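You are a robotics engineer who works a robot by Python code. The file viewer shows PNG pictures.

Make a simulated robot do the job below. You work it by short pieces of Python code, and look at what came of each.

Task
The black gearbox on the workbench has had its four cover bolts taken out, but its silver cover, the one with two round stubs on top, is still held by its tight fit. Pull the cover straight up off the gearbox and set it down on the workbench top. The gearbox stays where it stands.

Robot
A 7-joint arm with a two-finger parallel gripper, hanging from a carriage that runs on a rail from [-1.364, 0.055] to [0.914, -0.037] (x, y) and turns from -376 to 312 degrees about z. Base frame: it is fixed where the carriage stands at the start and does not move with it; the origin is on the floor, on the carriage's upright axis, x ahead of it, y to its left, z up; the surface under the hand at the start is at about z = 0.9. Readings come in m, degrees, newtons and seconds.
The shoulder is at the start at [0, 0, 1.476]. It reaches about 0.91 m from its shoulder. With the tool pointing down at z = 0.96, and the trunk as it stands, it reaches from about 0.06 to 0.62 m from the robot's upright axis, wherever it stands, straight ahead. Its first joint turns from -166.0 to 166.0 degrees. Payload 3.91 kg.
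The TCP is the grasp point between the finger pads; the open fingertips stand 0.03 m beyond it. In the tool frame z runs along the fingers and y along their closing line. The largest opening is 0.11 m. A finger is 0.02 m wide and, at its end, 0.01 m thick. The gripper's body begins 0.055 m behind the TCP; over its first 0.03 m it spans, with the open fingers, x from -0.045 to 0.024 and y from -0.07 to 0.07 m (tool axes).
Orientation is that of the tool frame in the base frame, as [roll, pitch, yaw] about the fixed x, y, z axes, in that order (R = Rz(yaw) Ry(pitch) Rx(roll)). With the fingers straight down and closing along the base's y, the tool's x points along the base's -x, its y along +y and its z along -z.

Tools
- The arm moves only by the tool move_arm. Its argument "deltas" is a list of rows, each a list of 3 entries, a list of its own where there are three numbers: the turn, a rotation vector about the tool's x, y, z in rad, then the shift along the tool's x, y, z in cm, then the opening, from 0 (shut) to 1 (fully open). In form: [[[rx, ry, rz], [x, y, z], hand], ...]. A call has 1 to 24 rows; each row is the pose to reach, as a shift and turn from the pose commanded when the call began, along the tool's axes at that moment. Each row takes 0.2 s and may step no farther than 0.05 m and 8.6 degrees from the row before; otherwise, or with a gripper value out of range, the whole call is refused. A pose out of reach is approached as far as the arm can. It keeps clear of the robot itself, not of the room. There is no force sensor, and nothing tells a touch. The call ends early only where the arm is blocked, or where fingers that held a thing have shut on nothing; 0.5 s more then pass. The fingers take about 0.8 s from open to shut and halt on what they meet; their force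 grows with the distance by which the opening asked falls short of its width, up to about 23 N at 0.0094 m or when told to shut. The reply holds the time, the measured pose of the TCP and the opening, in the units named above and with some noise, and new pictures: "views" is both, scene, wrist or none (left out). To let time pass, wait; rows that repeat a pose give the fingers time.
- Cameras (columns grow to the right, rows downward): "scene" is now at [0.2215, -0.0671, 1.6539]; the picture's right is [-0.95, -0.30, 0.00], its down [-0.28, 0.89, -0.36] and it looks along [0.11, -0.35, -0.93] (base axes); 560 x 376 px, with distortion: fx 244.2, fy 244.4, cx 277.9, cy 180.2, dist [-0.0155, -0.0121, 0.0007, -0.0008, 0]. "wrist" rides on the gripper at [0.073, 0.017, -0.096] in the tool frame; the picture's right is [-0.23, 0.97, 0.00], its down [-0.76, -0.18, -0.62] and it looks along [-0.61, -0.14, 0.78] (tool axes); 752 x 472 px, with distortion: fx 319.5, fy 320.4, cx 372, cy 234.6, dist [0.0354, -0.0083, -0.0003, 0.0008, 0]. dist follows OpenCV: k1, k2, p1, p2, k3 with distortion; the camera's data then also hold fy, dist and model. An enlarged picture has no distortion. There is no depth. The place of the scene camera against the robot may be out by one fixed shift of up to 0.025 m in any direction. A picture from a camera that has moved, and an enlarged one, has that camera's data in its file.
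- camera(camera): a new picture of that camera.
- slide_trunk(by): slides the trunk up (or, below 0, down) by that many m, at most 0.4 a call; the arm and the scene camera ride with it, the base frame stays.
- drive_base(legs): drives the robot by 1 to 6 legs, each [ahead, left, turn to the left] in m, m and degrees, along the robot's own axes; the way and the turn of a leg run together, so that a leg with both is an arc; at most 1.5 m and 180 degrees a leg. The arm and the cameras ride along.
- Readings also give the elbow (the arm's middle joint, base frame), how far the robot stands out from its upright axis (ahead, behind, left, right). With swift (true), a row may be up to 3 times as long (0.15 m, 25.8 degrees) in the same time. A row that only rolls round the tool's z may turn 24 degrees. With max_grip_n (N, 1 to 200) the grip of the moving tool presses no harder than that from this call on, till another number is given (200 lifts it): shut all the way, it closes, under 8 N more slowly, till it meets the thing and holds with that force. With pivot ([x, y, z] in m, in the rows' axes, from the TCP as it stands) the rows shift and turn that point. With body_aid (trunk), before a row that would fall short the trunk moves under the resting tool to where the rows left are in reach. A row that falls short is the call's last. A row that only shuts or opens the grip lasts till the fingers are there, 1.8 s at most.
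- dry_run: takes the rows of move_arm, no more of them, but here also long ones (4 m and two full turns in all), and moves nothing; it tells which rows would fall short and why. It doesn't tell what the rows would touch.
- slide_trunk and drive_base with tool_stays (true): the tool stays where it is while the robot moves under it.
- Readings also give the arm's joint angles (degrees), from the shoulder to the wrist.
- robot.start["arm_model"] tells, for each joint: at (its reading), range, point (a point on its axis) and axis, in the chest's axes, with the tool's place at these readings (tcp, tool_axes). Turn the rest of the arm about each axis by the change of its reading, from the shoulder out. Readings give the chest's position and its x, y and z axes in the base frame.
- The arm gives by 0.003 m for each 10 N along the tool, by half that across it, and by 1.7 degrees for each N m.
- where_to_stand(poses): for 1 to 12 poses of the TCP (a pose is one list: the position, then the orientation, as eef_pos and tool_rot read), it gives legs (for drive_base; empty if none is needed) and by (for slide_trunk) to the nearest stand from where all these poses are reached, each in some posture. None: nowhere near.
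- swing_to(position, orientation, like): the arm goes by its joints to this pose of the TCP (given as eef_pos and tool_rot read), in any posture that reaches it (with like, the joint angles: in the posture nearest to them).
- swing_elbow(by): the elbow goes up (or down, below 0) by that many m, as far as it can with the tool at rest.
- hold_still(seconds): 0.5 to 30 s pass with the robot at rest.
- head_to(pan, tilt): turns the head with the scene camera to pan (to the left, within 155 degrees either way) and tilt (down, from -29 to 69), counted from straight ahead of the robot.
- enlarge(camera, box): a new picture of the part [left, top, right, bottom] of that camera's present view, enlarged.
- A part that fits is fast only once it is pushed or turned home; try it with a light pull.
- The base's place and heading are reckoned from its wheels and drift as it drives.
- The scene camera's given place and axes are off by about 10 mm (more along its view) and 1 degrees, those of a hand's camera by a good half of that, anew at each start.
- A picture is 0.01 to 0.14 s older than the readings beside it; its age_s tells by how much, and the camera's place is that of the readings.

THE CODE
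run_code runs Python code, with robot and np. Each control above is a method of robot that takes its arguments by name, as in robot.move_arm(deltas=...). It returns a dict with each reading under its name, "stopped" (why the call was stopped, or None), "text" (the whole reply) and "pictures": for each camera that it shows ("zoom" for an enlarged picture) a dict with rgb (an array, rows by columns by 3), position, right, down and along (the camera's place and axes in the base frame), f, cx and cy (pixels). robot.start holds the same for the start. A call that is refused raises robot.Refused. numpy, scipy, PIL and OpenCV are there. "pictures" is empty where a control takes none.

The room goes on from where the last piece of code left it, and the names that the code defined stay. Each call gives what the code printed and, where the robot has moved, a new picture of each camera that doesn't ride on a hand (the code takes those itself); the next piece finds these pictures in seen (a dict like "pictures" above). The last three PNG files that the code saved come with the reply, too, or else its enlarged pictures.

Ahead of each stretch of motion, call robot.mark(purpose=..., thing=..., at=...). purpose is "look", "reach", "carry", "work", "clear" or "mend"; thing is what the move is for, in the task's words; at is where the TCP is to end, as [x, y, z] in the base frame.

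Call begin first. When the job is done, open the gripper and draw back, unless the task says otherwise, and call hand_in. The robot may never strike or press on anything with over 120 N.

Request:
begin()

```text
The code runs in /workdir/runs/start0.
time: 0.0
eef_pos: [-0.0013, -0.525, 1.2753]
tool_rot: [180.0, 0.0, 180.0]
opening: 0.1098
joint angles: [135.6, 77.8, -77.6, 95.7, 78.8, -103.2, -42.6]
elbow: [-0.2255, -0.2712, 1.409]
trunk travel left (down, up): [-0.398, 0.182]
robot x, y, heading: [0.0039, -0.0022, 0.0]
stands out: [0.31, 0.305, 0.1, 0.595]
chest position: [-0.0014, -0.0006, 1.4763]
chest axes: [[1.0, 0.0, 0.0], [0.0, 1.0, 0.0], [0.0, 0.0, 1.0]]
head pan, tilt: [-72.3, 68.8]
at 0 s; pictures: scene
```

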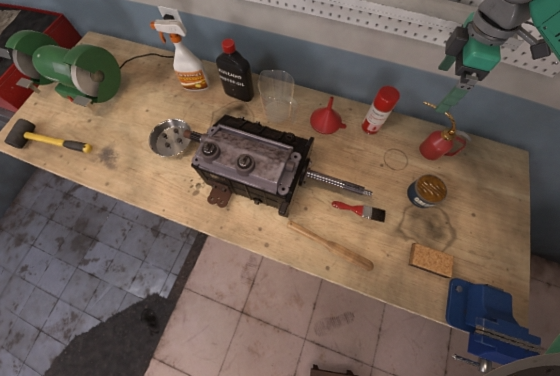

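```python
print(robot.start.keys())
print(robot.start['text'])
print(robot.start['arm_model'])
for k,v in robot.start['pictures'].items():
    print(k,{a:b for a,b in v.items() if a!='rgb'})
z=robot.enlarge(camera='scene',box=[170,95,330,225])
print(z['text'])
print({a:b for a,b in z['pictures']['zoom'].items() if a!='rgb'}, z['pictures']['zoom']['rgb'].shape)
w=robot.camera(camera='wrist')
from PIL import Image
Image.fromarray(w['pictures']['wrist']['rgb']).save('w0.png')
Image.fromarray(z['pictures']['zoom']['rgb']).save('z0.png')
print({a:b for a,b in w['pictures']['wrist'].items() if a!='rgb'})
```

```text
dict_keys(['stopped', 'text', 'time', 'eef_pos', 'tool_rot', 'opening', 'joint angles', 'elbow', 'trunk travel left (down, up)', 'robot x, y, heading', 'stands out', 'chest position', 'chest axes', 'head pan, tilt', 'pictures', 'arm_model'])
time: 0.0
eef_pos: [-0.0013, -0.525, 1.2753]
tool_rot: [180.0, 0.0, 180.0]
opening: 0.1098
joint angles: [135.6, 77.8, -77.6, 95.7, 78.8, -103.2, -42.6]
elbow: [-0.2255, -0.2712, 1.409]
trunk travel left (down, up): [-0.398, 0.182]
robot x, y, heading: [0.0039, -0.0022, 0.0]
stands out: [0.31, 0.305, 0.1, 0.595]
chest position: [-0.0014, -0.0006, 1.4763]
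chest axes: [[1.0, 0.0, 0.0], [0.0, 1.0, 0.0], [0.0, 0.0, 1.0]]
head pan, tilt: [-72.3, 68.8]
{'at': [135.63, 77.8, -77.65, 95.69, 78.77, -103.25, -42.56], 'range': [[-164.0, 164.0], [-66.0, 124.0], [-147.0, 147.0], [2.0, 147.0], [-164.0, 164.0], [-115.0, 115.0], [-172.0, 172.0]], 'point': [[0.0, 0.0, 0.1028], [0.0, 0.0, 0.0], [-0.0745, -0.0729, -0.0225], [-0.224, -0.2704, -0.0673], [-0.1687, -0.3712, -0.0492], [-0.0008, -0.5255, 0.0045], [-0.0008, -0.5255, -0.0655]], 'axis': [[0.0, 0.0, -1.0], [-0.6993, 0.7148, 0.0], [-0.6987, -0.6835, -0.2114], [-0.2972, 0.0085, 0.9548], [0.7168, -0.6585, 0.2291], [-0.6765, -0.7364, 0.0], [0.0, 0.0001, -1.0]], 'slides': [False, False, False, False, False, False, False], 'tcp': [-0.0008, -0.5255, -0.2005], 'tool_axes': [[-1.0, 0.0002, 0.0], [0.0002, 1.0, 0.0001], [0.0, 0.0001, -1.0]]}
scene {'position': array([ 0.2215, -0.0671,  1.6539]), 'right': array([-0.9526, -0.3044,  0.    ]), 'down': array([-0.2837,  0.8878, -0.3624]), 'along': array([ 0.1103, -0.3452, -0.932 ]), 'f': 244.2, 'cx': 277.9, 'cy': 180.2, 'fy': 244.4, 'dist': array([-0.0155, -0.0121,  0.0007, -0.0008,  0.    ]), 'model': 'radial', 'age_s': 0.034}
wrist {'position': array([-0.0747, -0.5094,  1.3706]), 'right': array([ 2.290e-01,  9.734e-01, -2.000e-04]), 'down': array([ 0.7611, -0.1789,  0.6235]), 'along': array([ 0.6069, -0.143 , -0.7819]), 'f': 319.5, 'cx': 372.0, 'cy': 234.6, 'fy': 320.4, 'dist': array([ 0.0354, -0.0083, -0.0003,  0.0008,  0.    ]), 'model': 'radial', 'age_s': 0.05}
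2.88 times; it has an f, cx and cy of its own
{'position': array([ 0.2215, -0.0671,  1.6539]), 'right': array([-0.9526, -0.3044,  0.    ]), 'down': array([-0.2837,  0.8878, -0.3624]), 'along': array([ 0.1103, -0.3452, -0.932 ]), 'f': 702.1, 'cx': 360.6, 'cy': 246.2, 'age_s': 0.034} (375, 560, 3)
{'position': array([-0.0747, -0.5094,  1.3706]), 'right': array([ 2.290e-01,  9.734e-01, -2.000e-04]), 'down': array([ 0.7611, -0.1789,  0.6235]), 'along': array([ 0.6069, -0.143 , -0.7819]), 'f': 319.5, 'cx': 372.0, 'cy': 234.6, 'fy': 320.4, 'dist': array([ 0.0354, -0.0083, -0.0003,  0.0008,  0.    ]), 'model': 'radial', 'age_s': 0.05}
at 0 s; pictures: w0.png, z0.png
```

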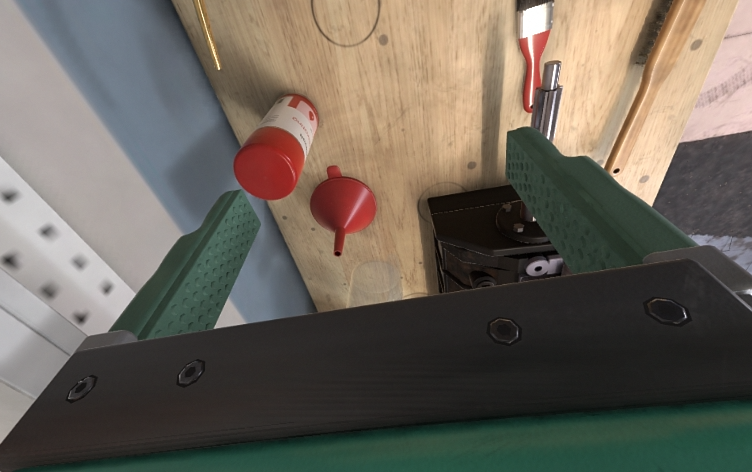

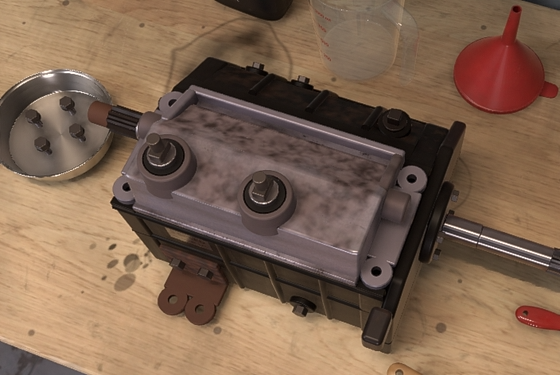

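```python
z1=robot.enlarge(camera='scene',box=[185,115,255,175])['pictures']['zoom']
z2=robot.enlarge(camera='scene',box=[230,130,320,210])['pictures']['zoom']
z3=robot.enlarge(camera='scene',box=[180,110,320,220])['pictures']['zoom']
for n,z in (('z1',z1),('z2',z2),('z3',z3)):
    Image.fromarray(z['rgb']).resize((z['rgb'].shape[1]*2,z['rgb'].shape[0]*2),Image.LANCZOS).save(n+'.png')
    print(z['rgb'].shape,z['f'],z['cx'],z['cy'])
```

```text
(375, 560, 3) 1523.1 642.1 407.7
(375, 560, 3) 1144.6 293.4 235.6
(375, 560, 3) 831.2 375.1 239.8
at 0 s; pictures: z1.png, z2.png, z3.png
```

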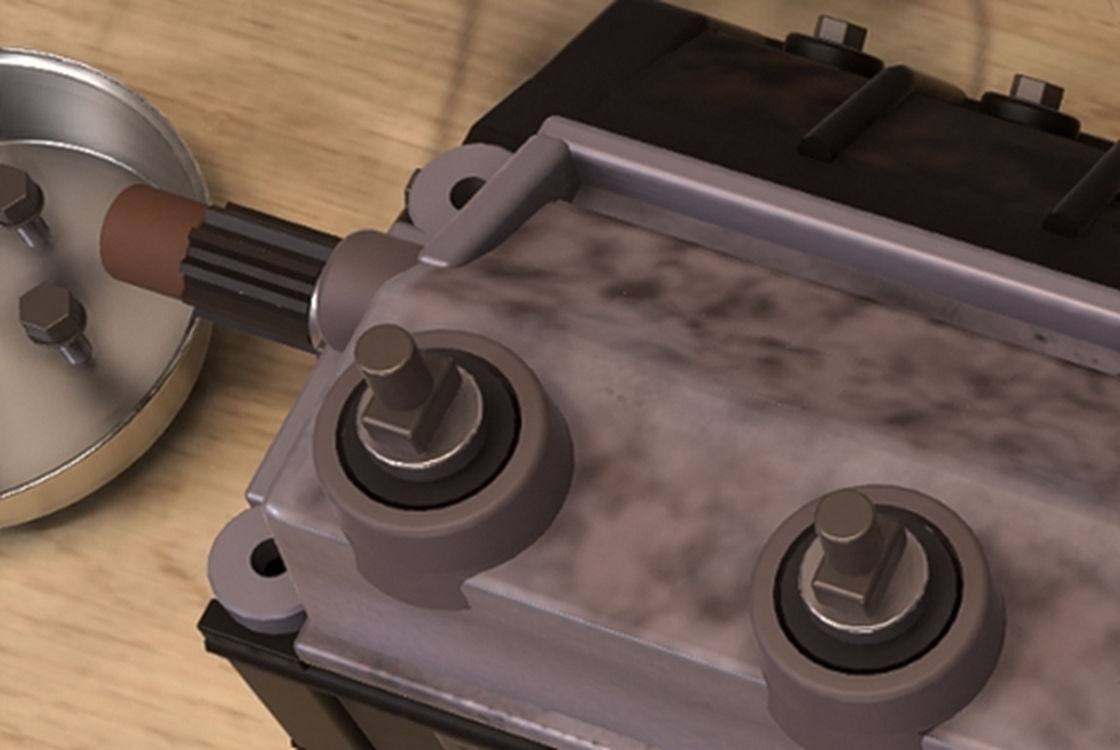

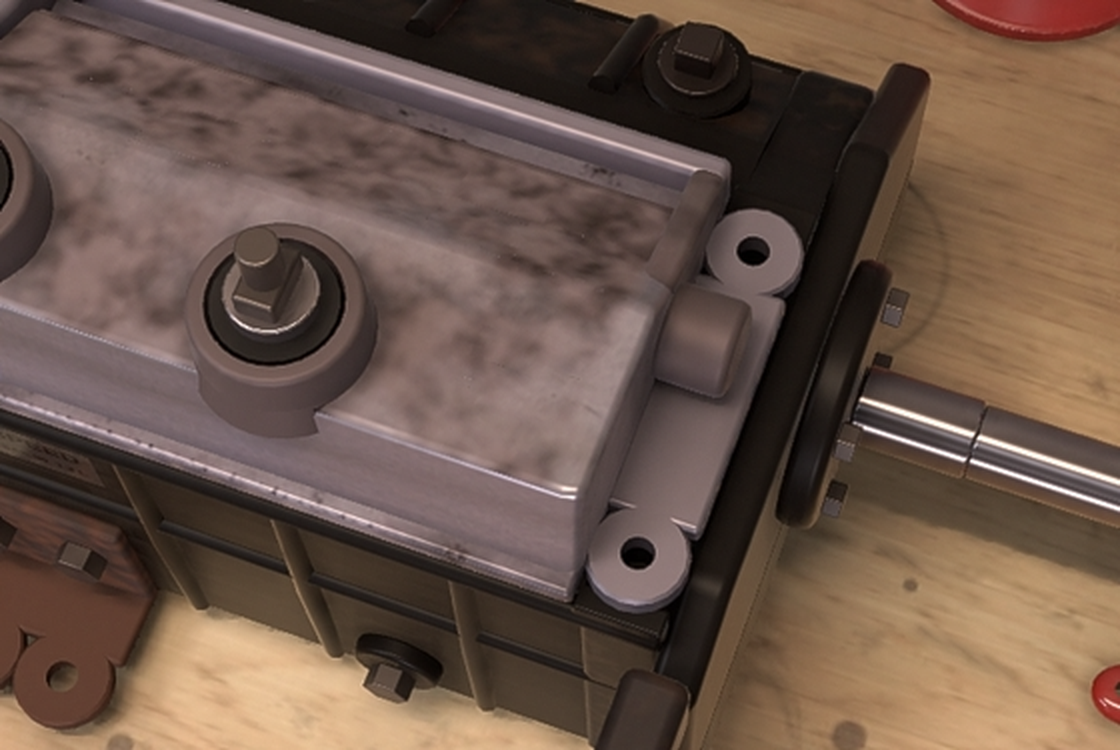

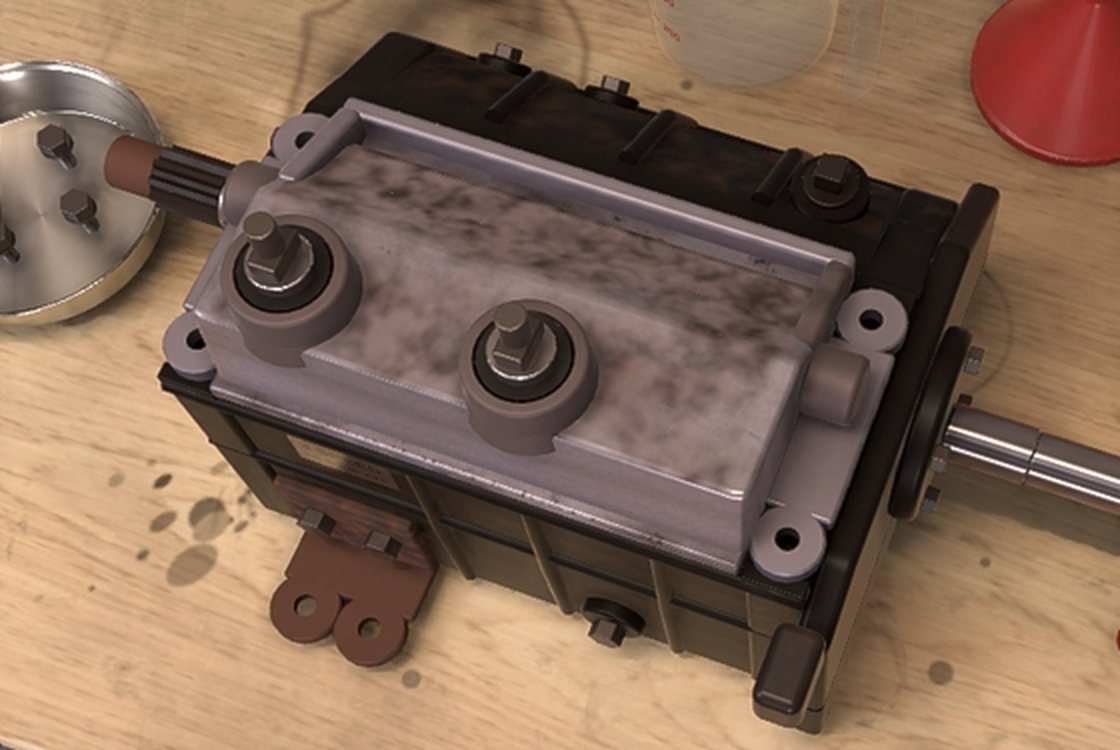

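```python
wz1=robot.enlarge(camera='wrist',box=[420,170,600,300])['pictures']['zoom']
wz2=robot.enlarge(camera='wrist',box=[470,0,752,190])['pictures']['zoom']
z4=robot.enlarge(camera='scene',box=[270,140,450,280])['pictures']['zoom']
for n,z in (('wz1',wz1),('wz2',wz2),('z4',z4)):
    Image.fromarray(z['rgb']).resize((z['rgb'].shape[1]*2,z['rgb'].shape[0]*2),Image.LANCZOS).save(n+'.png')
    print(z['rgb'].shape,z['f'],z['cx'],z['cy'])
```

```text
(472, 752, 3) 1165.4 -120.2 234.1
(472, 752, 3) 807.7 -190.5 579.9
(375, 560, 3) 645.3 58.9 107.6
at 0 s; pictures: wz1.png, wz2.png, z4.png
```

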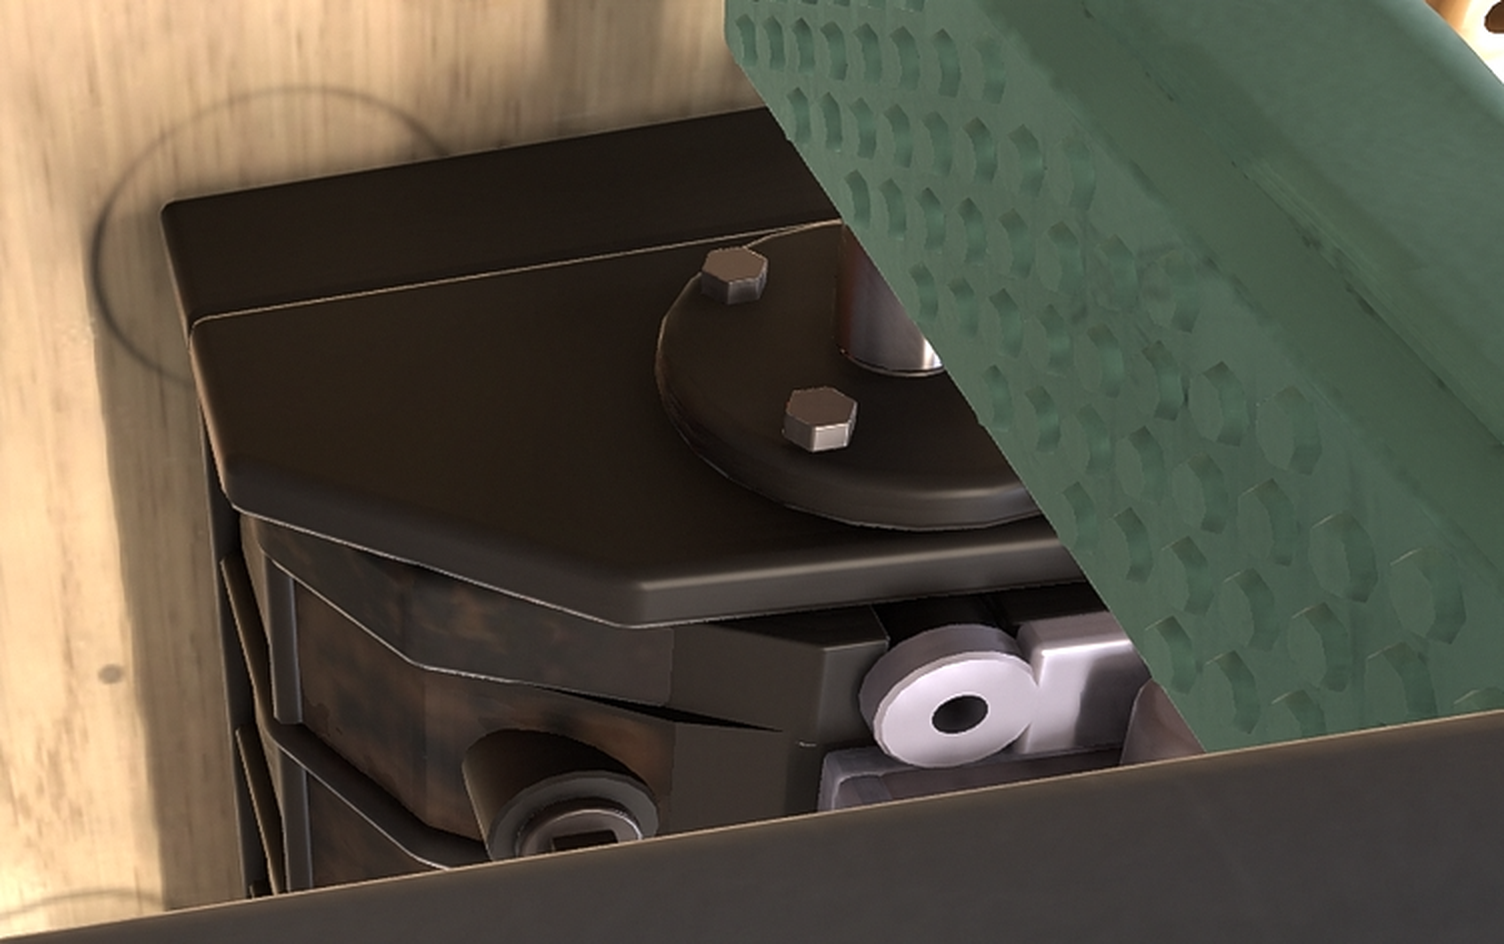

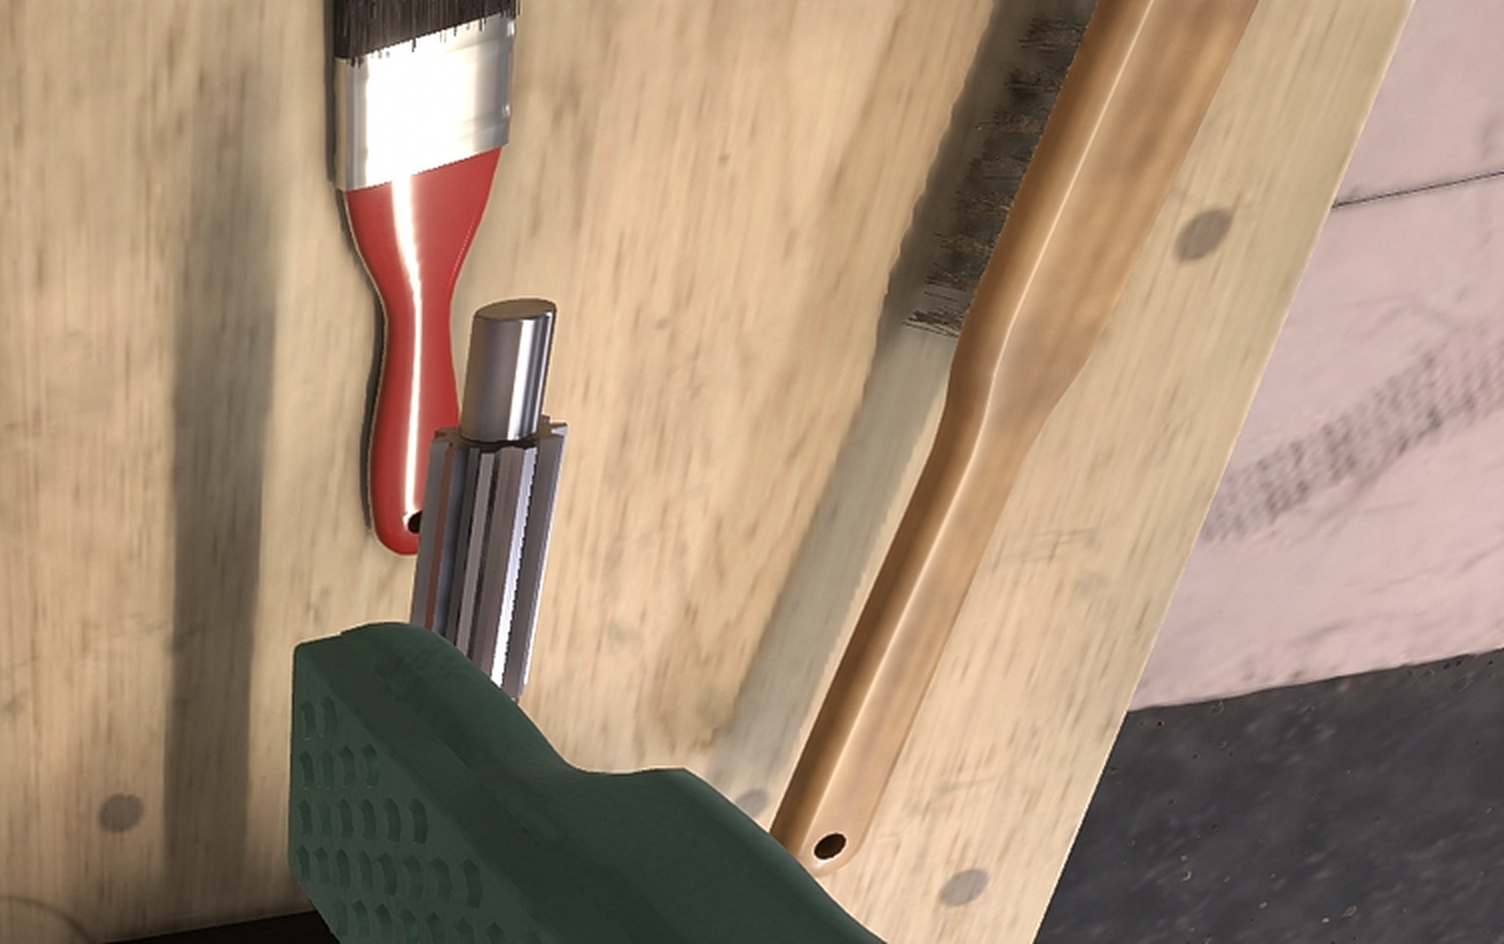

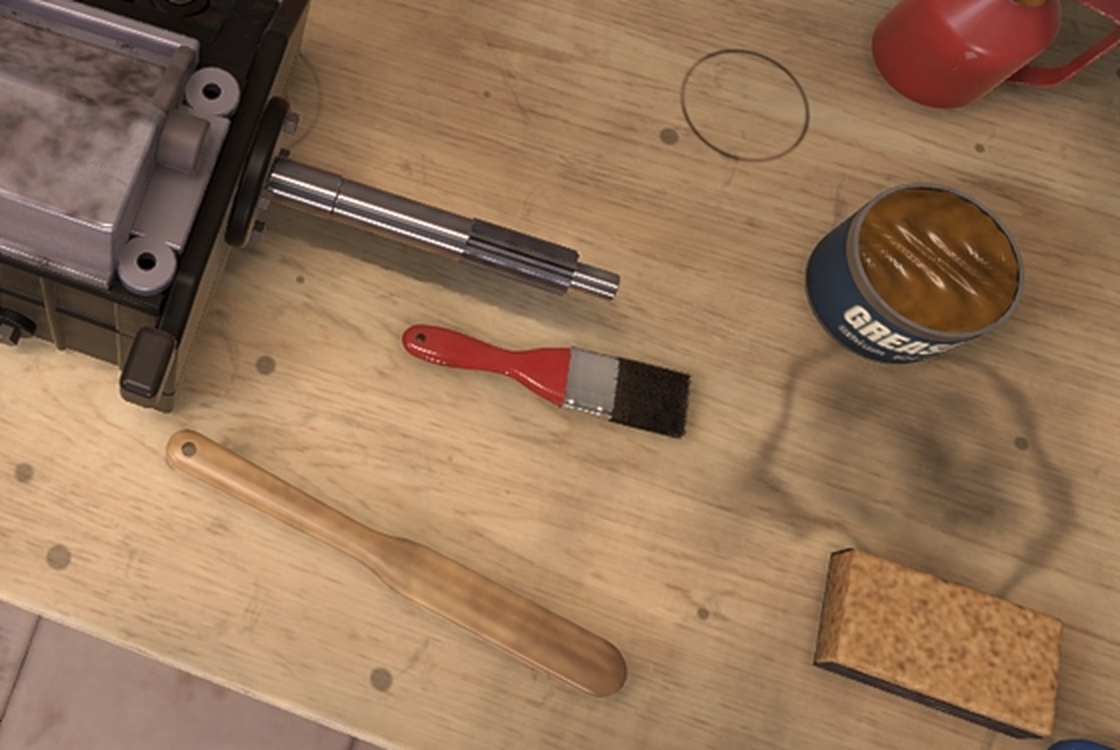

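```python
import cv2
np.set_printoptions(precision=4,suppress=True)
def ray(p,u,v,s=1):
    if s!=1: u=(u+.5)/s-.5; v=(v+.5)/s-.5
    if 'dist' in p:
        K=np.array([[p['f'],0,p['cx']],[0,p.get('fy',p['f']),p['cy']],[0,0,1]])
        x,y=cv2.undistortPoints(np.array([[[u,v]]],float),K,np.array(p['dist']))[0,0]
    else:
        x=(u-p['cx'])/p['f']; y=(v-p['cy'])/p['f']
    d=np.array(p['along'])+x*np.array(p['right'])+y*np.array(p['down'])
    return np.array(p['position']),d/np.linalg.norm(d)
def tri(*rs):
    A=np.zeros((3,3));b=np.zeros(3)
    for o,d in rs:
        M=np.eye(3)-np.outer(d,d);A+=M;b+=M@o
    X=np.linalg.solve(A,b)
    return X,[round(float(np.linalg.norm(np.cross(X-o,d))),4) for o,d in rs]
def onz(r,z):
    o,d=r; return o+d*(z-o[2])/d[2]
def proj(p,X):
    d=np.array(X)-p['position']; x=d@p['right']/(d@p['along']); y=d@p['down']/(d@p['along'])
    if 'dist' in p:
        k1,k2,p1,p2,k3=p['dist'];r2=x*x+y*y;c=1+k1*r2+k2*r2*r2
        x,y=x*c+2*p1*x*y+p2*(r2+2*x*x),y*c+p1*(r2+2*y*y)+2*p2*x*y
    return np.array([p['cx']+p['f']*x,p['cy']+p.get('fy',p['f'])*y])
pairs={'ear':(ray(z2,753,251,2),ray(wz1,959,713,2)),
'brushhole':(ray(z4,189,449,2),ray(wz2,830,846,2)),
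'spot1':(ray(z4,381,679,2),ray(wz2,1204,234,2)),
'spot2':(ray(z4,58,557,2),ray(wz2,964,886,2)),
'spot3':(ray(z4,265,365,2),ray(wz2,120,812,2)),
'spot3b':(ray(z4,24,472,2),ray(wz2,750,802,2)),
'pbhole':(ray(z4,420,339,2),ray(wz2,417,522,2)),
'shaft':(ray(z4,617,286,2),ray(wz2,515,308,2)),
'ring':(ray(z4,668,136,2),ray(w['pictures']['wrist'],383,40)),
}
for k,v in pairs.items(): print(k,tri(*v), onz(v[0],.9),onz(v[1],.9))
```

```text
ear (array([ 0.267 , -0.3647,  1.0655]), [0.0007, 0.0007]) [ 0.2792 -0.4477  0.9   ] [ 0.4536 -0.2868  0.9   ]
brushhole (array([ 0.2267, -0.2118,  0.9382]), [0.0004, 0.0004]) [ 0.2267 -0.2193  0.9   ] [ 0.2537 -0.1858  0.9   ]
spot1 (array([ 0.0894, -0.13  ,  0.8977]), [0.0001, 0.0001]) [ 0.0899 -0.1299  0.9   ] [ 0.0885 -0.1318  0.9   ]
spot2 (array([ 0.2805, -0.1381,  0.8982]), [0.0004, 0.0004]) [ 0.28   -0.1377  0.9   ] [ 0.2795 -0.1397  0.9   ]
spot3 (array([ 0.222 , -0.3511,  0.7823]), [0.0448, 0.0448]) [ 0.1977 -0.2816  0.9   ] [ 0.1891 -0.4082  0.9   ]
spot3b (array([ 0.3042, -0.175 ,  0.8215]), [0.0236, 0.0236]) [ 0.3143 -0.1772  0.9   ] [ 0.2313 -0.2139  0.9   ]
pbhole (array([ 0.1142, -0.3243,  0.9055]), [0.0008, 0.0008]) [ 0.1127 -0.3257  0.9   ] [ 0.1171 -0.3226  0.9   ]
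shaft (array([ 0.0349, -0.3488,  1.0062]), [0.0007, 0.0007]) [ 0.0051 -0.3954  0.9   ] [ 0.0661 -0.3014  0.9   ]
ring (array([-0.0101, -0.5101,  0.8939]), [0.0007, 0.0007]) [-0.0088 -0.5061  0.9   ] [-0.0104 -0.5106  0.9   ]
at 0 s; pictures: none, as the robot has not moved
```

```python
for n,r in {'ear_far_R':ray(z2,753,251,2),'ear_near_R':ray(z2,637,553,2),'ear_far_L':ray(z1,468,194,2),'ear_near_L':ray(z1,268,557,2)}.items():
    print(n,onz(r,1.0655))
for zz in (1.09,1.10,1.11,1.12,1.13,1.14,1.15):
    print(zz,'bossmid',onz(ray(z1,868,590,2),zz),'pin',onz(ray(z1,844,516,2),zz),'bossL',onz(ray(z1,428,428,2),zz),'pinL',onz(ray(z1,385,349,2),zz))
sc=robot.camera(camera='scene')['pictures']['scene']
def ortho(p,z,x0,x1,y0,y1,res):
    xs=np.arange(x1,x0,-res); ys=np.arange(y0,y1,res)
    X,Y=np.meshgrid(xs,ys)
    d=np.stack([X,Y,np.full_like(X,z)],-1)-p['position']
    a=d@p['along'];x=d@p['right']/a;y=d@p['down']/a
    if 'dist' in p:
        k1,k2,p1,p2,k3=p['dist'];r2=x*x+y*y;c=1+k1*r2+k2*r2*r2
        x,y=x*c+2*p1*x*y+p2*(r2+2*x*x),y*c+p1*(r2+2*y*y)+2*p2*x*y
    im=cv2.remap(p['rgb'],(p['cx']+p['f']*x).astype('f4'),(p['cy']+p.get('fy',p['f'])*y).astype('f4'),cv2.INTER_CUBIC)
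    return im
def grid(im,x0,x1,y0,y1,res,st=.1):
    im=im.copy()
    for x in np.arange(np.ceil(x0/st)*st,x1,st):
        c=int(round((x1-x)/res));cv2.line(im,(c,0),(c,im.shape[0]),(0,255,255),1);cv2.putText(im,'%.2f'%x,(c+2,12),0,.4,(255,255,0))
    for y in np.arange(np.ceil(y0/st)*st,y1,st):
        c=int(round((y-y0)/res));cv2.line(im,(0,c),(im.shape[1],c),(0,255,255),1);cv2.putText(im,'%.2f'%y,(2,c-2),0,.4,(255,255,0))
    return im
B=(-.5,1.3,-.8,0,.0012)
Image.fromarray(grid(ortho(sc,.898,*B),*B)).save('o.png')
z5=robot.enlarge(camera='scene',box=[0,60,230,240])['pictures']['zoom']
Image.fromarray(z5['rgb']).resize((1120,750),Image.LANCZOS).save('z5.png')
```

```text
ear_far_R [ 0.2666 -0.3641  1.0655]
ear_near_R [ 0.271  -0.2665  1.0655]
ear_far_L [ 0.512  -0.3722  1.0655]
ear_near_L [ 0.5168 -0.2754  1.0655]
1.09 bossmid [ 0.3845 -0.2972  1.09  ] pin [ 0.3952 -0.3116  1.09  ] bossL [ 0.4852 -0.3043  1.09  ] pinL [ 0.5015 -0.3189  1.09  ]
1.1 bossmid [ 0.3816 -0.2932  1.1   ] pin [ 0.3921 -0.3072  1.1   ] bossL [ 0.4806 -0.3001  1.1   ] pinL [ 0.4965 -0.3144  1.1   ]
1.11 bossmid [ 0.3787 -0.2891  1.11  ] pin [ 0.389  -0.3029  1.11  ] bossL [ 0.4759 -0.2959  1.11  ] pinL [ 0.4915 -0.31    1.11  ]
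1.12 bossmid [ 0.3758 -0.285   1.12  ] pin [ 0.3859 -0.2986  1.12  ] bossL [ 0.4712 -0.2917  1.12  ] pinL [ 0.4866 -0.3055  1.12  ]
1.13 bossmid [ 0.3729 -0.2809  1.13  ] pin [ 0.3828 -0.2942  1.13  ] bossL [ 0.4665 -0.2875  1.13  ] pinL [ 0.4816 -0.301   1.13  ]
1.14 bossmid [ 0.3701 -0.2768  1.14  ] pin [ 0.3798 -0.2899  1.14  ] bossL [ 0.4619 -0.2833  1.14  ] pinL [ 0.4766 -0.2966  1.14  ]
1.15 bossmid [ 0.3672 -0.2728  1.15  ] pin [ 0.3767 -0.2855  1.15  ] bossL [ 0.4572 -0.2791  1.15  ] pinL [ 0.4717 -0.2921  1.15  ]
at 0 s; pictures: o.png, z5.png
```

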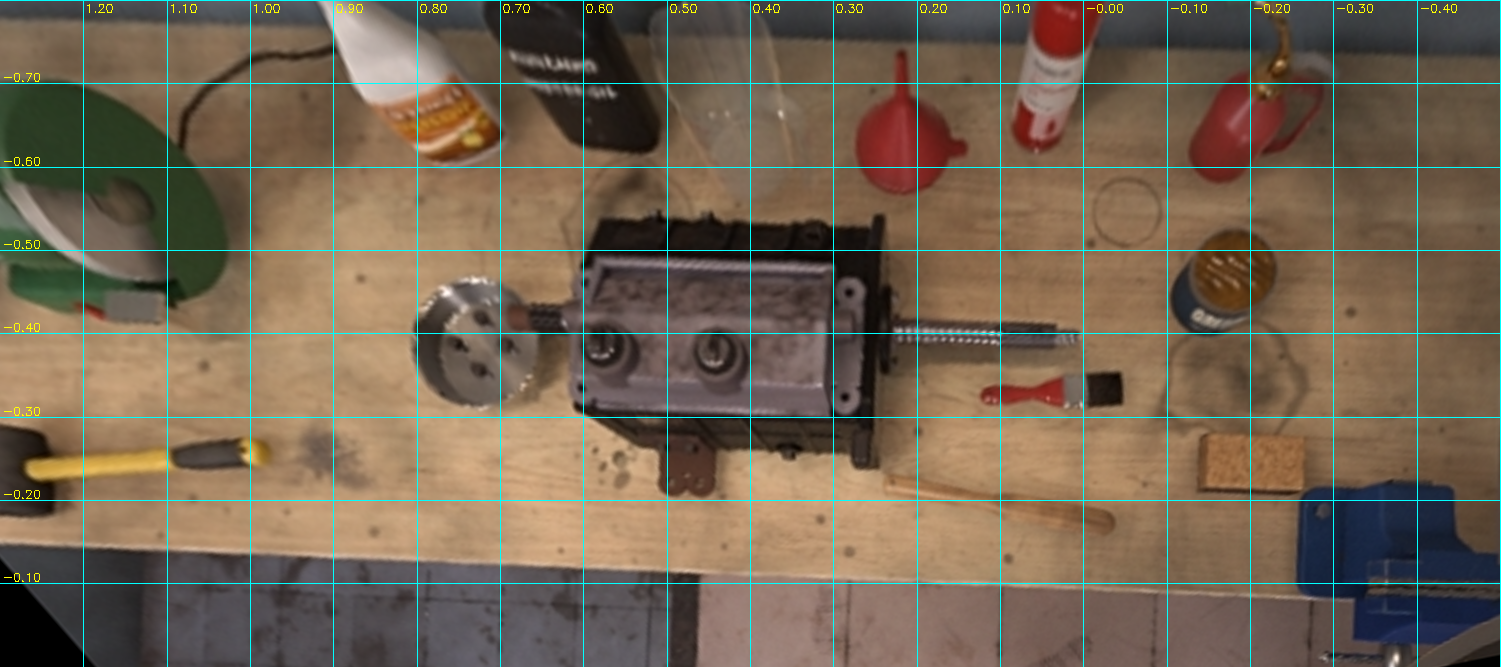

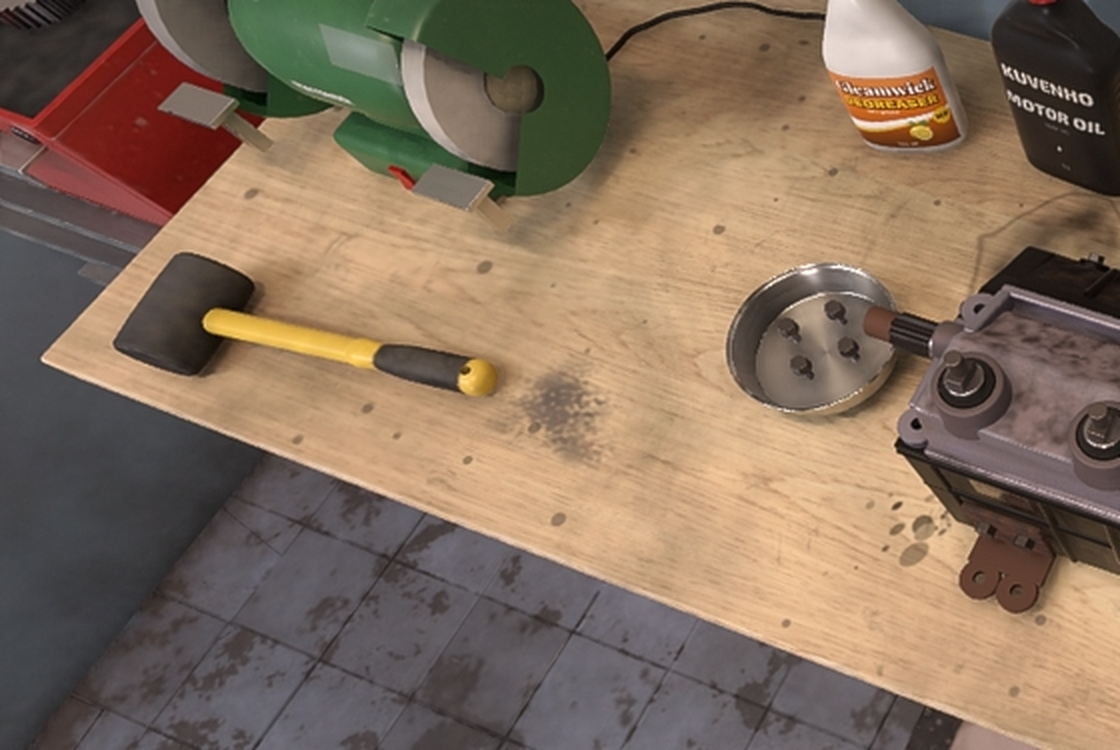

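```python
poses=[[0.38,-0.29,1.125,180,0,-152],[0.38,-0.29,1.27,180,0,-152],[0.78,-0.19,1.25,180,0,-152],[0.78,-0.19,0.96,180,0,-152]]
r=robot.where_to_stand(poses=poses);print(r['text'])
B=(.22,.6,-.43,-.22,.0003)
Image.fromarray(grid(ortho(z3,1.0655,*B),*B,st=.05)).save('o.png')
```

```text
legs: [[0.3442, -0.0139, 0.0]]
by: 0.0
at 0 s; pictures: scene, o.png
```

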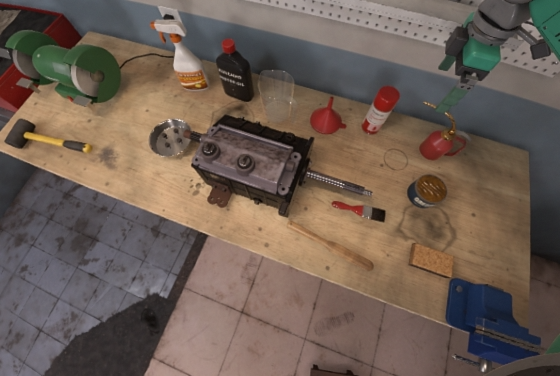

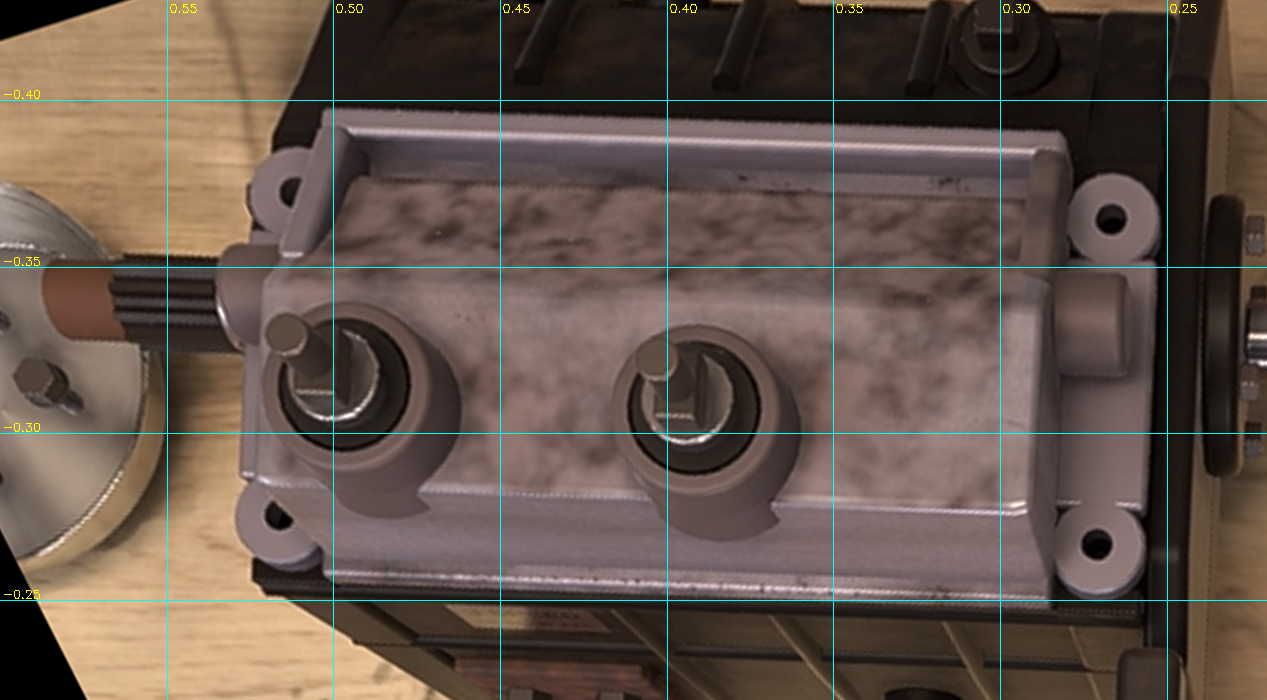

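```python
from scipy.spatial.transform import Rotation as Rot
def Rm(rpy): return Rot.from_euler('xyz',rpy,degrees=True)
def row(P0,R0,P,R,g):
    return [list(map(float,(R0.inv()*R).as_rotvec())),list(map(float,R0.inv().apply(np.array(P)-P0)*100)),float(g)]
P0=np.array(robot.start['eef_pos']);R0=Rm(robot.start['tool_rot'])
off=np.array([0.35,-0.014,0])
for yaw in (-152,180):
    R=Rm([180,0,yaw])
    pts=[[0.38,-0.29,1.24],[0.38,-0.29,1.125],[0.38,-0.29,1.27],[0.6,-0.24,1.27],[0.78,-0.19,1.2],[0.78,-0.19,0.96]]
    print(robot.dry_run(deltas=[row(P0,R0,np.array(p)-off,R,1) for p in pts])['text'])
```

```text
every row is in reach
every row is in reach
at 0 s; pictures: scene
```

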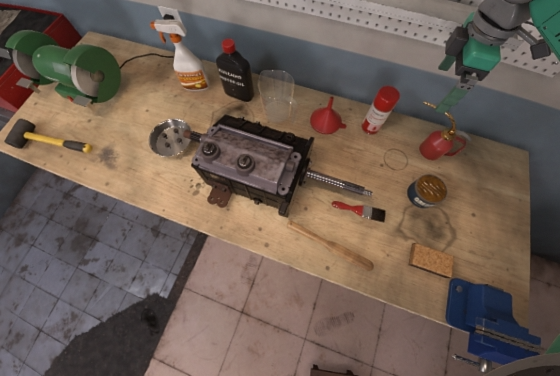

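```python
robot.mark(purpose='reach',thing='silver cover',at=[0.349,-0.539,1.275])
r=robot.drive_base(legs=[[0.35,-0.0141,0]])
print(r['text'])
s2=r['pictures']['scene'];print({a:b for a,b in s2.items() if a!='rgb'})
c=proj(s2,[0.39,-0.31,1.09]);print(c)
y1=robot.enlarge(camera='scene',box=[int(c[0]-70),int(c[1]-50),int(c[0]+70),int(c[1]+50)])['pictures']['zoom']
c=proj(s2,[0.42,-0.29,1.11])
y2=robot.enlarge(camera='scene',box=[int(c[0]-40),int(c[1]-28),int(c[0]+40),int(c[1]+28)])['pictures']['zoom']
w1=robot.camera(camera='wrist')['pictures']['wrist']
def sv(n,z,s=2): Image.fromarray(z['rgb']).resize((z['rgb'].shape[1]*s,z['rgb'].shape[0]*s),Image.LANCZOS).save(n+'.png')
sv('y1',y1);sv('y2',y2);sv('w1',w1,1)
```

```text
time: 2.4
eef_pos: [0.3473, -0.5392, 1.2762]
tool_rot: [180.0, 0.0, 179.9]
opening: 0.1098
joint angles: [135.6, 77.8, -77.7, 95.7, 78.8, -103.3, -42.6]
elbow: [0.123, -0.2844, 1.4092]
trunk travel left (down, up): [-0.398, 0.182]
robot x, y, heading: [0.3494, -0.0174, -0.0]
stands out: [0.31, 0.305, 0.1, 0.595]
chest position: [0.3498, -0.0149, 1.4757]
chest axes: [[1.0, -0.0016, 0.0], [0.0016, 1.0, 0.0001], [0.0, -0.0001, 1.0]]
head pan, tilt: [-72.3, 68.8]
{'position': array([ 0.5706, -0.0817,  1.6539]), 'right': array([-0.953 , -0.3028,  0.    ]), 'down': array([-0.2823,  0.8883, -0.3622]), 'along': array([ 0.1097, -0.3452, -0.9321]), 'f': 244.2, 'cx': 277.9, 'cy': 180.2, 'fy': 244.4, 'dist': array([-0.0155, -0.0121,  0.0007, -0.0008,  0.    ]), 'model': 'radial', 'age_s': 0.046}
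[378.2641 202.0681]
at 2 s; pictures: scene, y1.png, y2.png, w1.png
```

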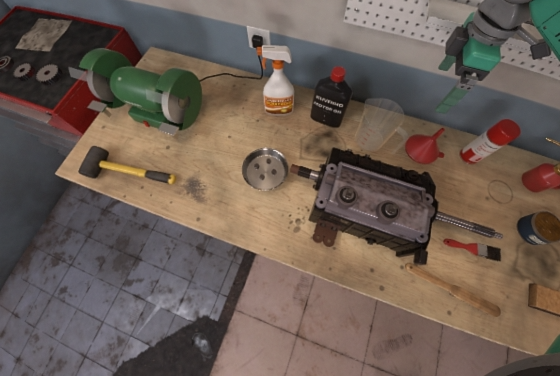

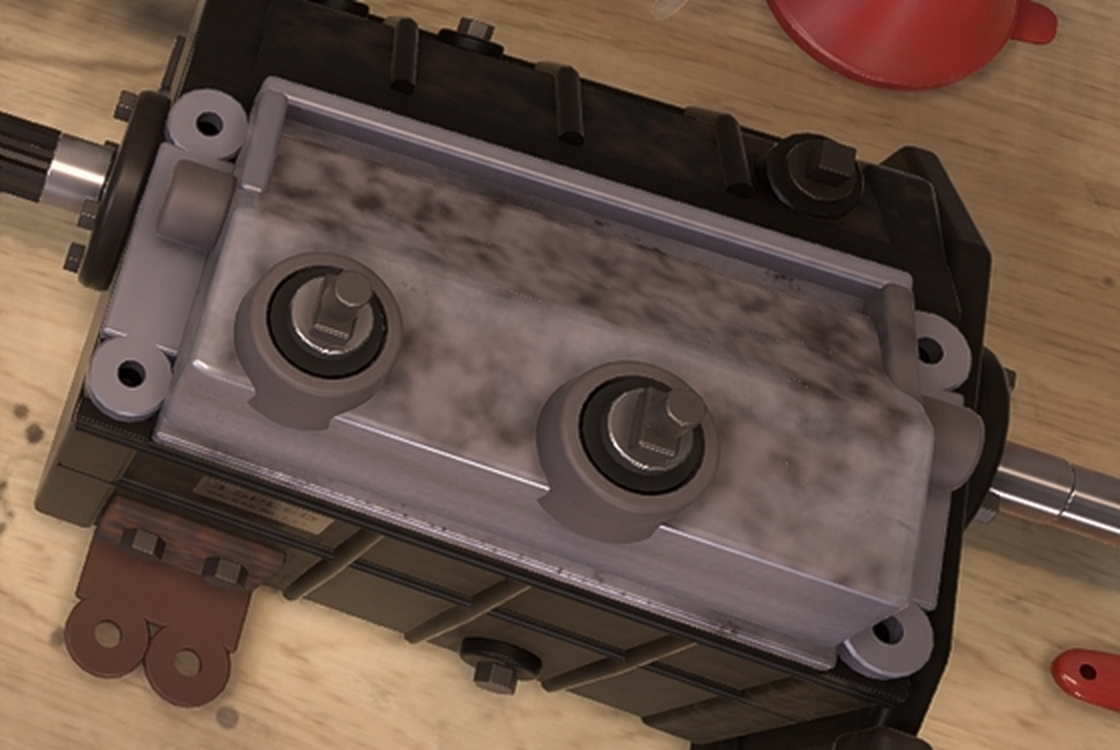

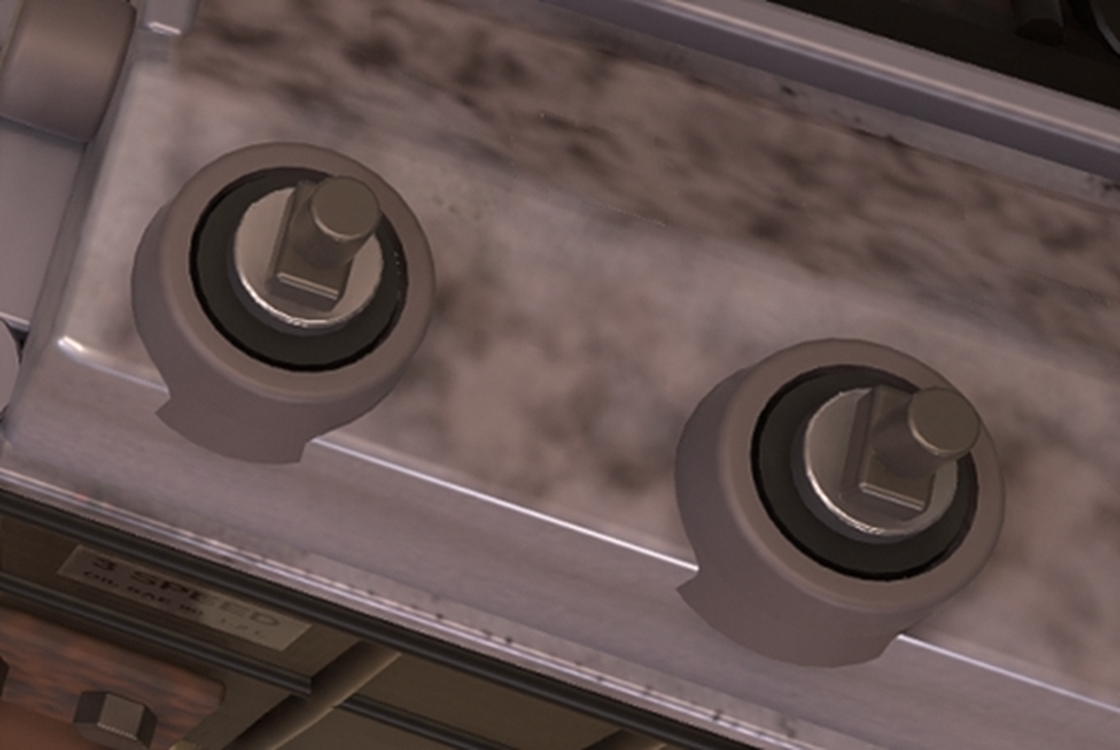

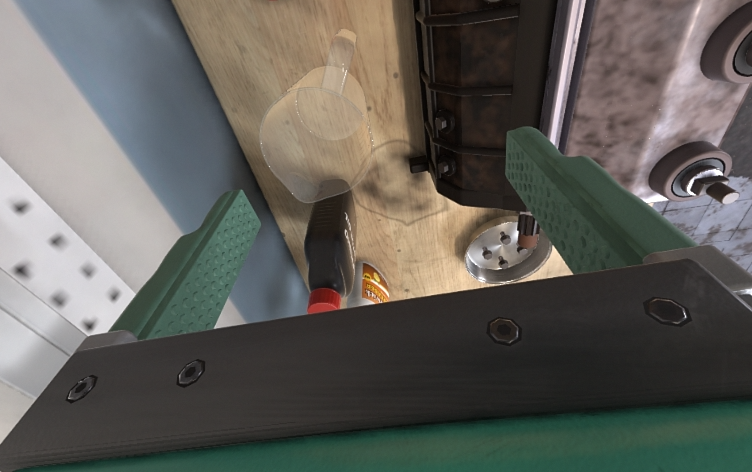

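```python
pairs={'ear_far_R':(ray(z2,753,251,2),ray(y1,928,350,2)),
'ear_near_R':(ray(z2,637,553,2),ray(y1,888,632,2)),
'ear_far_L':(ray(z1,468,194,2),ray(y1,209,124,2)),
'ear_near_L':(ray(z1,268,557,2),ray(y1,131,374,2)),
'boss_mid':(ray(z1,868,590,2),ray(y2,864,473,2)),
'boss_L':(ray(z1,428,428,2),ray(y2,299,269,2)),
'pin_mid':(ray(z1,844,516,2),ray(y2,944,422,2)),
'pin_L':(ray(z1,385,349,2),ray(y2,346,208,2)),
'pin_L3':(ray(z1,385,349,2),ray(y2,346,208,2),ray(w1,731,198)),
'pin_Lw':(ray(y2,346,208,2),ray(w1,731,198)),
'edge_bossL':(ray(z1,466,580,2),ray(y2,313,440,2)),
'edge_bossM_r':(ray(z2,318,411,2),ray(y2,899,635,2)),
'edge_bossM_l':(ray(z1,764,683,2),ray(y2,698,569,2)),
'flange_R':(ray(z2,570,600,2),ray(y1,829,669,2)),
'flange_L':(ray(z1,298,655,2),ray(y1,154,441,2)),
'rail_L':(ray(z1,550,118,2),ray(y1,267,77,2)),
'foot':(ray(z3,307,606,2),ray(y1,107,634,2)),
'pbhole':(ray(z4,420,339,2),ray(y1,1088,672,2)),
}
for k,v in pairs.items(): print(k,tri(*v))
zb=tri(*pairs['boss_mid'])[0][2]
for u,v in [(1004,480),(835,338),(725,470),(880,612)]: print(onz(ray(y2,u,v,2),zb-.002))
wz3=robot.enlarge(camera='wrist',box=[520,0,752,220])['pictures']['zoom'];sv('wz3',wz3)
y3=robot.enlarge(camera='scene',box=[140,120,350,280])['pictures']['zoom'];sv('y3',y3)
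B=(.45,1.1,-.55,-.05,.0006)
Image.fromarray(grid(ortho(y3,.898,*B),*B,st=.05)).save('o.png')
```

```text
ear_far_R (array([ 0.2662, -0.3631,  1.0701]), [0.0012, 0.0012])
ear_near_R (array([ 0.2705, -0.2647,  1.0717]), [0.0003, 0.0003])
ear_far_L (array([ 0.5141, -0.3754,  1.0617]), [0.0011, 0.0011])
ear_near_L (array([ 0.5183, -0.2771,  1.0627]), [0.0006, 0.0006])
boss_mid (array([ 0.3742, -0.2834,  1.1259]), [0.0008, 0.0008])
boss_L (array([ 0.4701, -0.2914,  1.1226]), [0.0007, 0.0007])
pin_mid (array([ 0.3748, -0.2837,  1.1565]), [0.0008, 0.0008])
pin_L (array([ 0.4706, -0.2919,  1.1524]), [0.0008, 0.0008])
pin_L3 (array([ 0.4692, -0.2891,  1.1575]), [0.0012, 0.0028, 0.002])
pin_Lw (array([ 0.4698, -0.289 ,  1.1581]), [0.0023, 0.0023])
edge_bossL (array([ 0.4578, -0.2695,  1.1038]), [0.0002, 0.0002])
edge_bossM_r (array([ 0.3576, -0.2646,  1.1077]), [0.0003, 0.0003])
edge_bossM_l (array([ 0.3918, -0.2655,  1.1076]), [0.0005, 0.0005])
flange_R (array([ 0.2842, -0.2488,  1.0658]), [0.0006, 0.0006])
flange_L (array([ 0.5049, -0.2589,  1.0577]), [0.0001, 0.0001])
rail_L (array([ 0.4996, -0.3944,  1.0716]), [0.0012, 0.0012])
foot (array([ 0.4877, -0.2197,  0.9094]), [0.0001, 0.0001])
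pbhole (array([ 0.1155, -0.3198,  0.92  ]), [0.001, 0.001])
[ 0.3509 -0.2909  1.1239]
[ 0.3813 -0.307   1.1239]
[ 0.3955 -0.2785  1.1239]
[ 0.3674 -0.2624  1.1239]
at 2 s; pictures: wz3.png, y3.png, o.png
```

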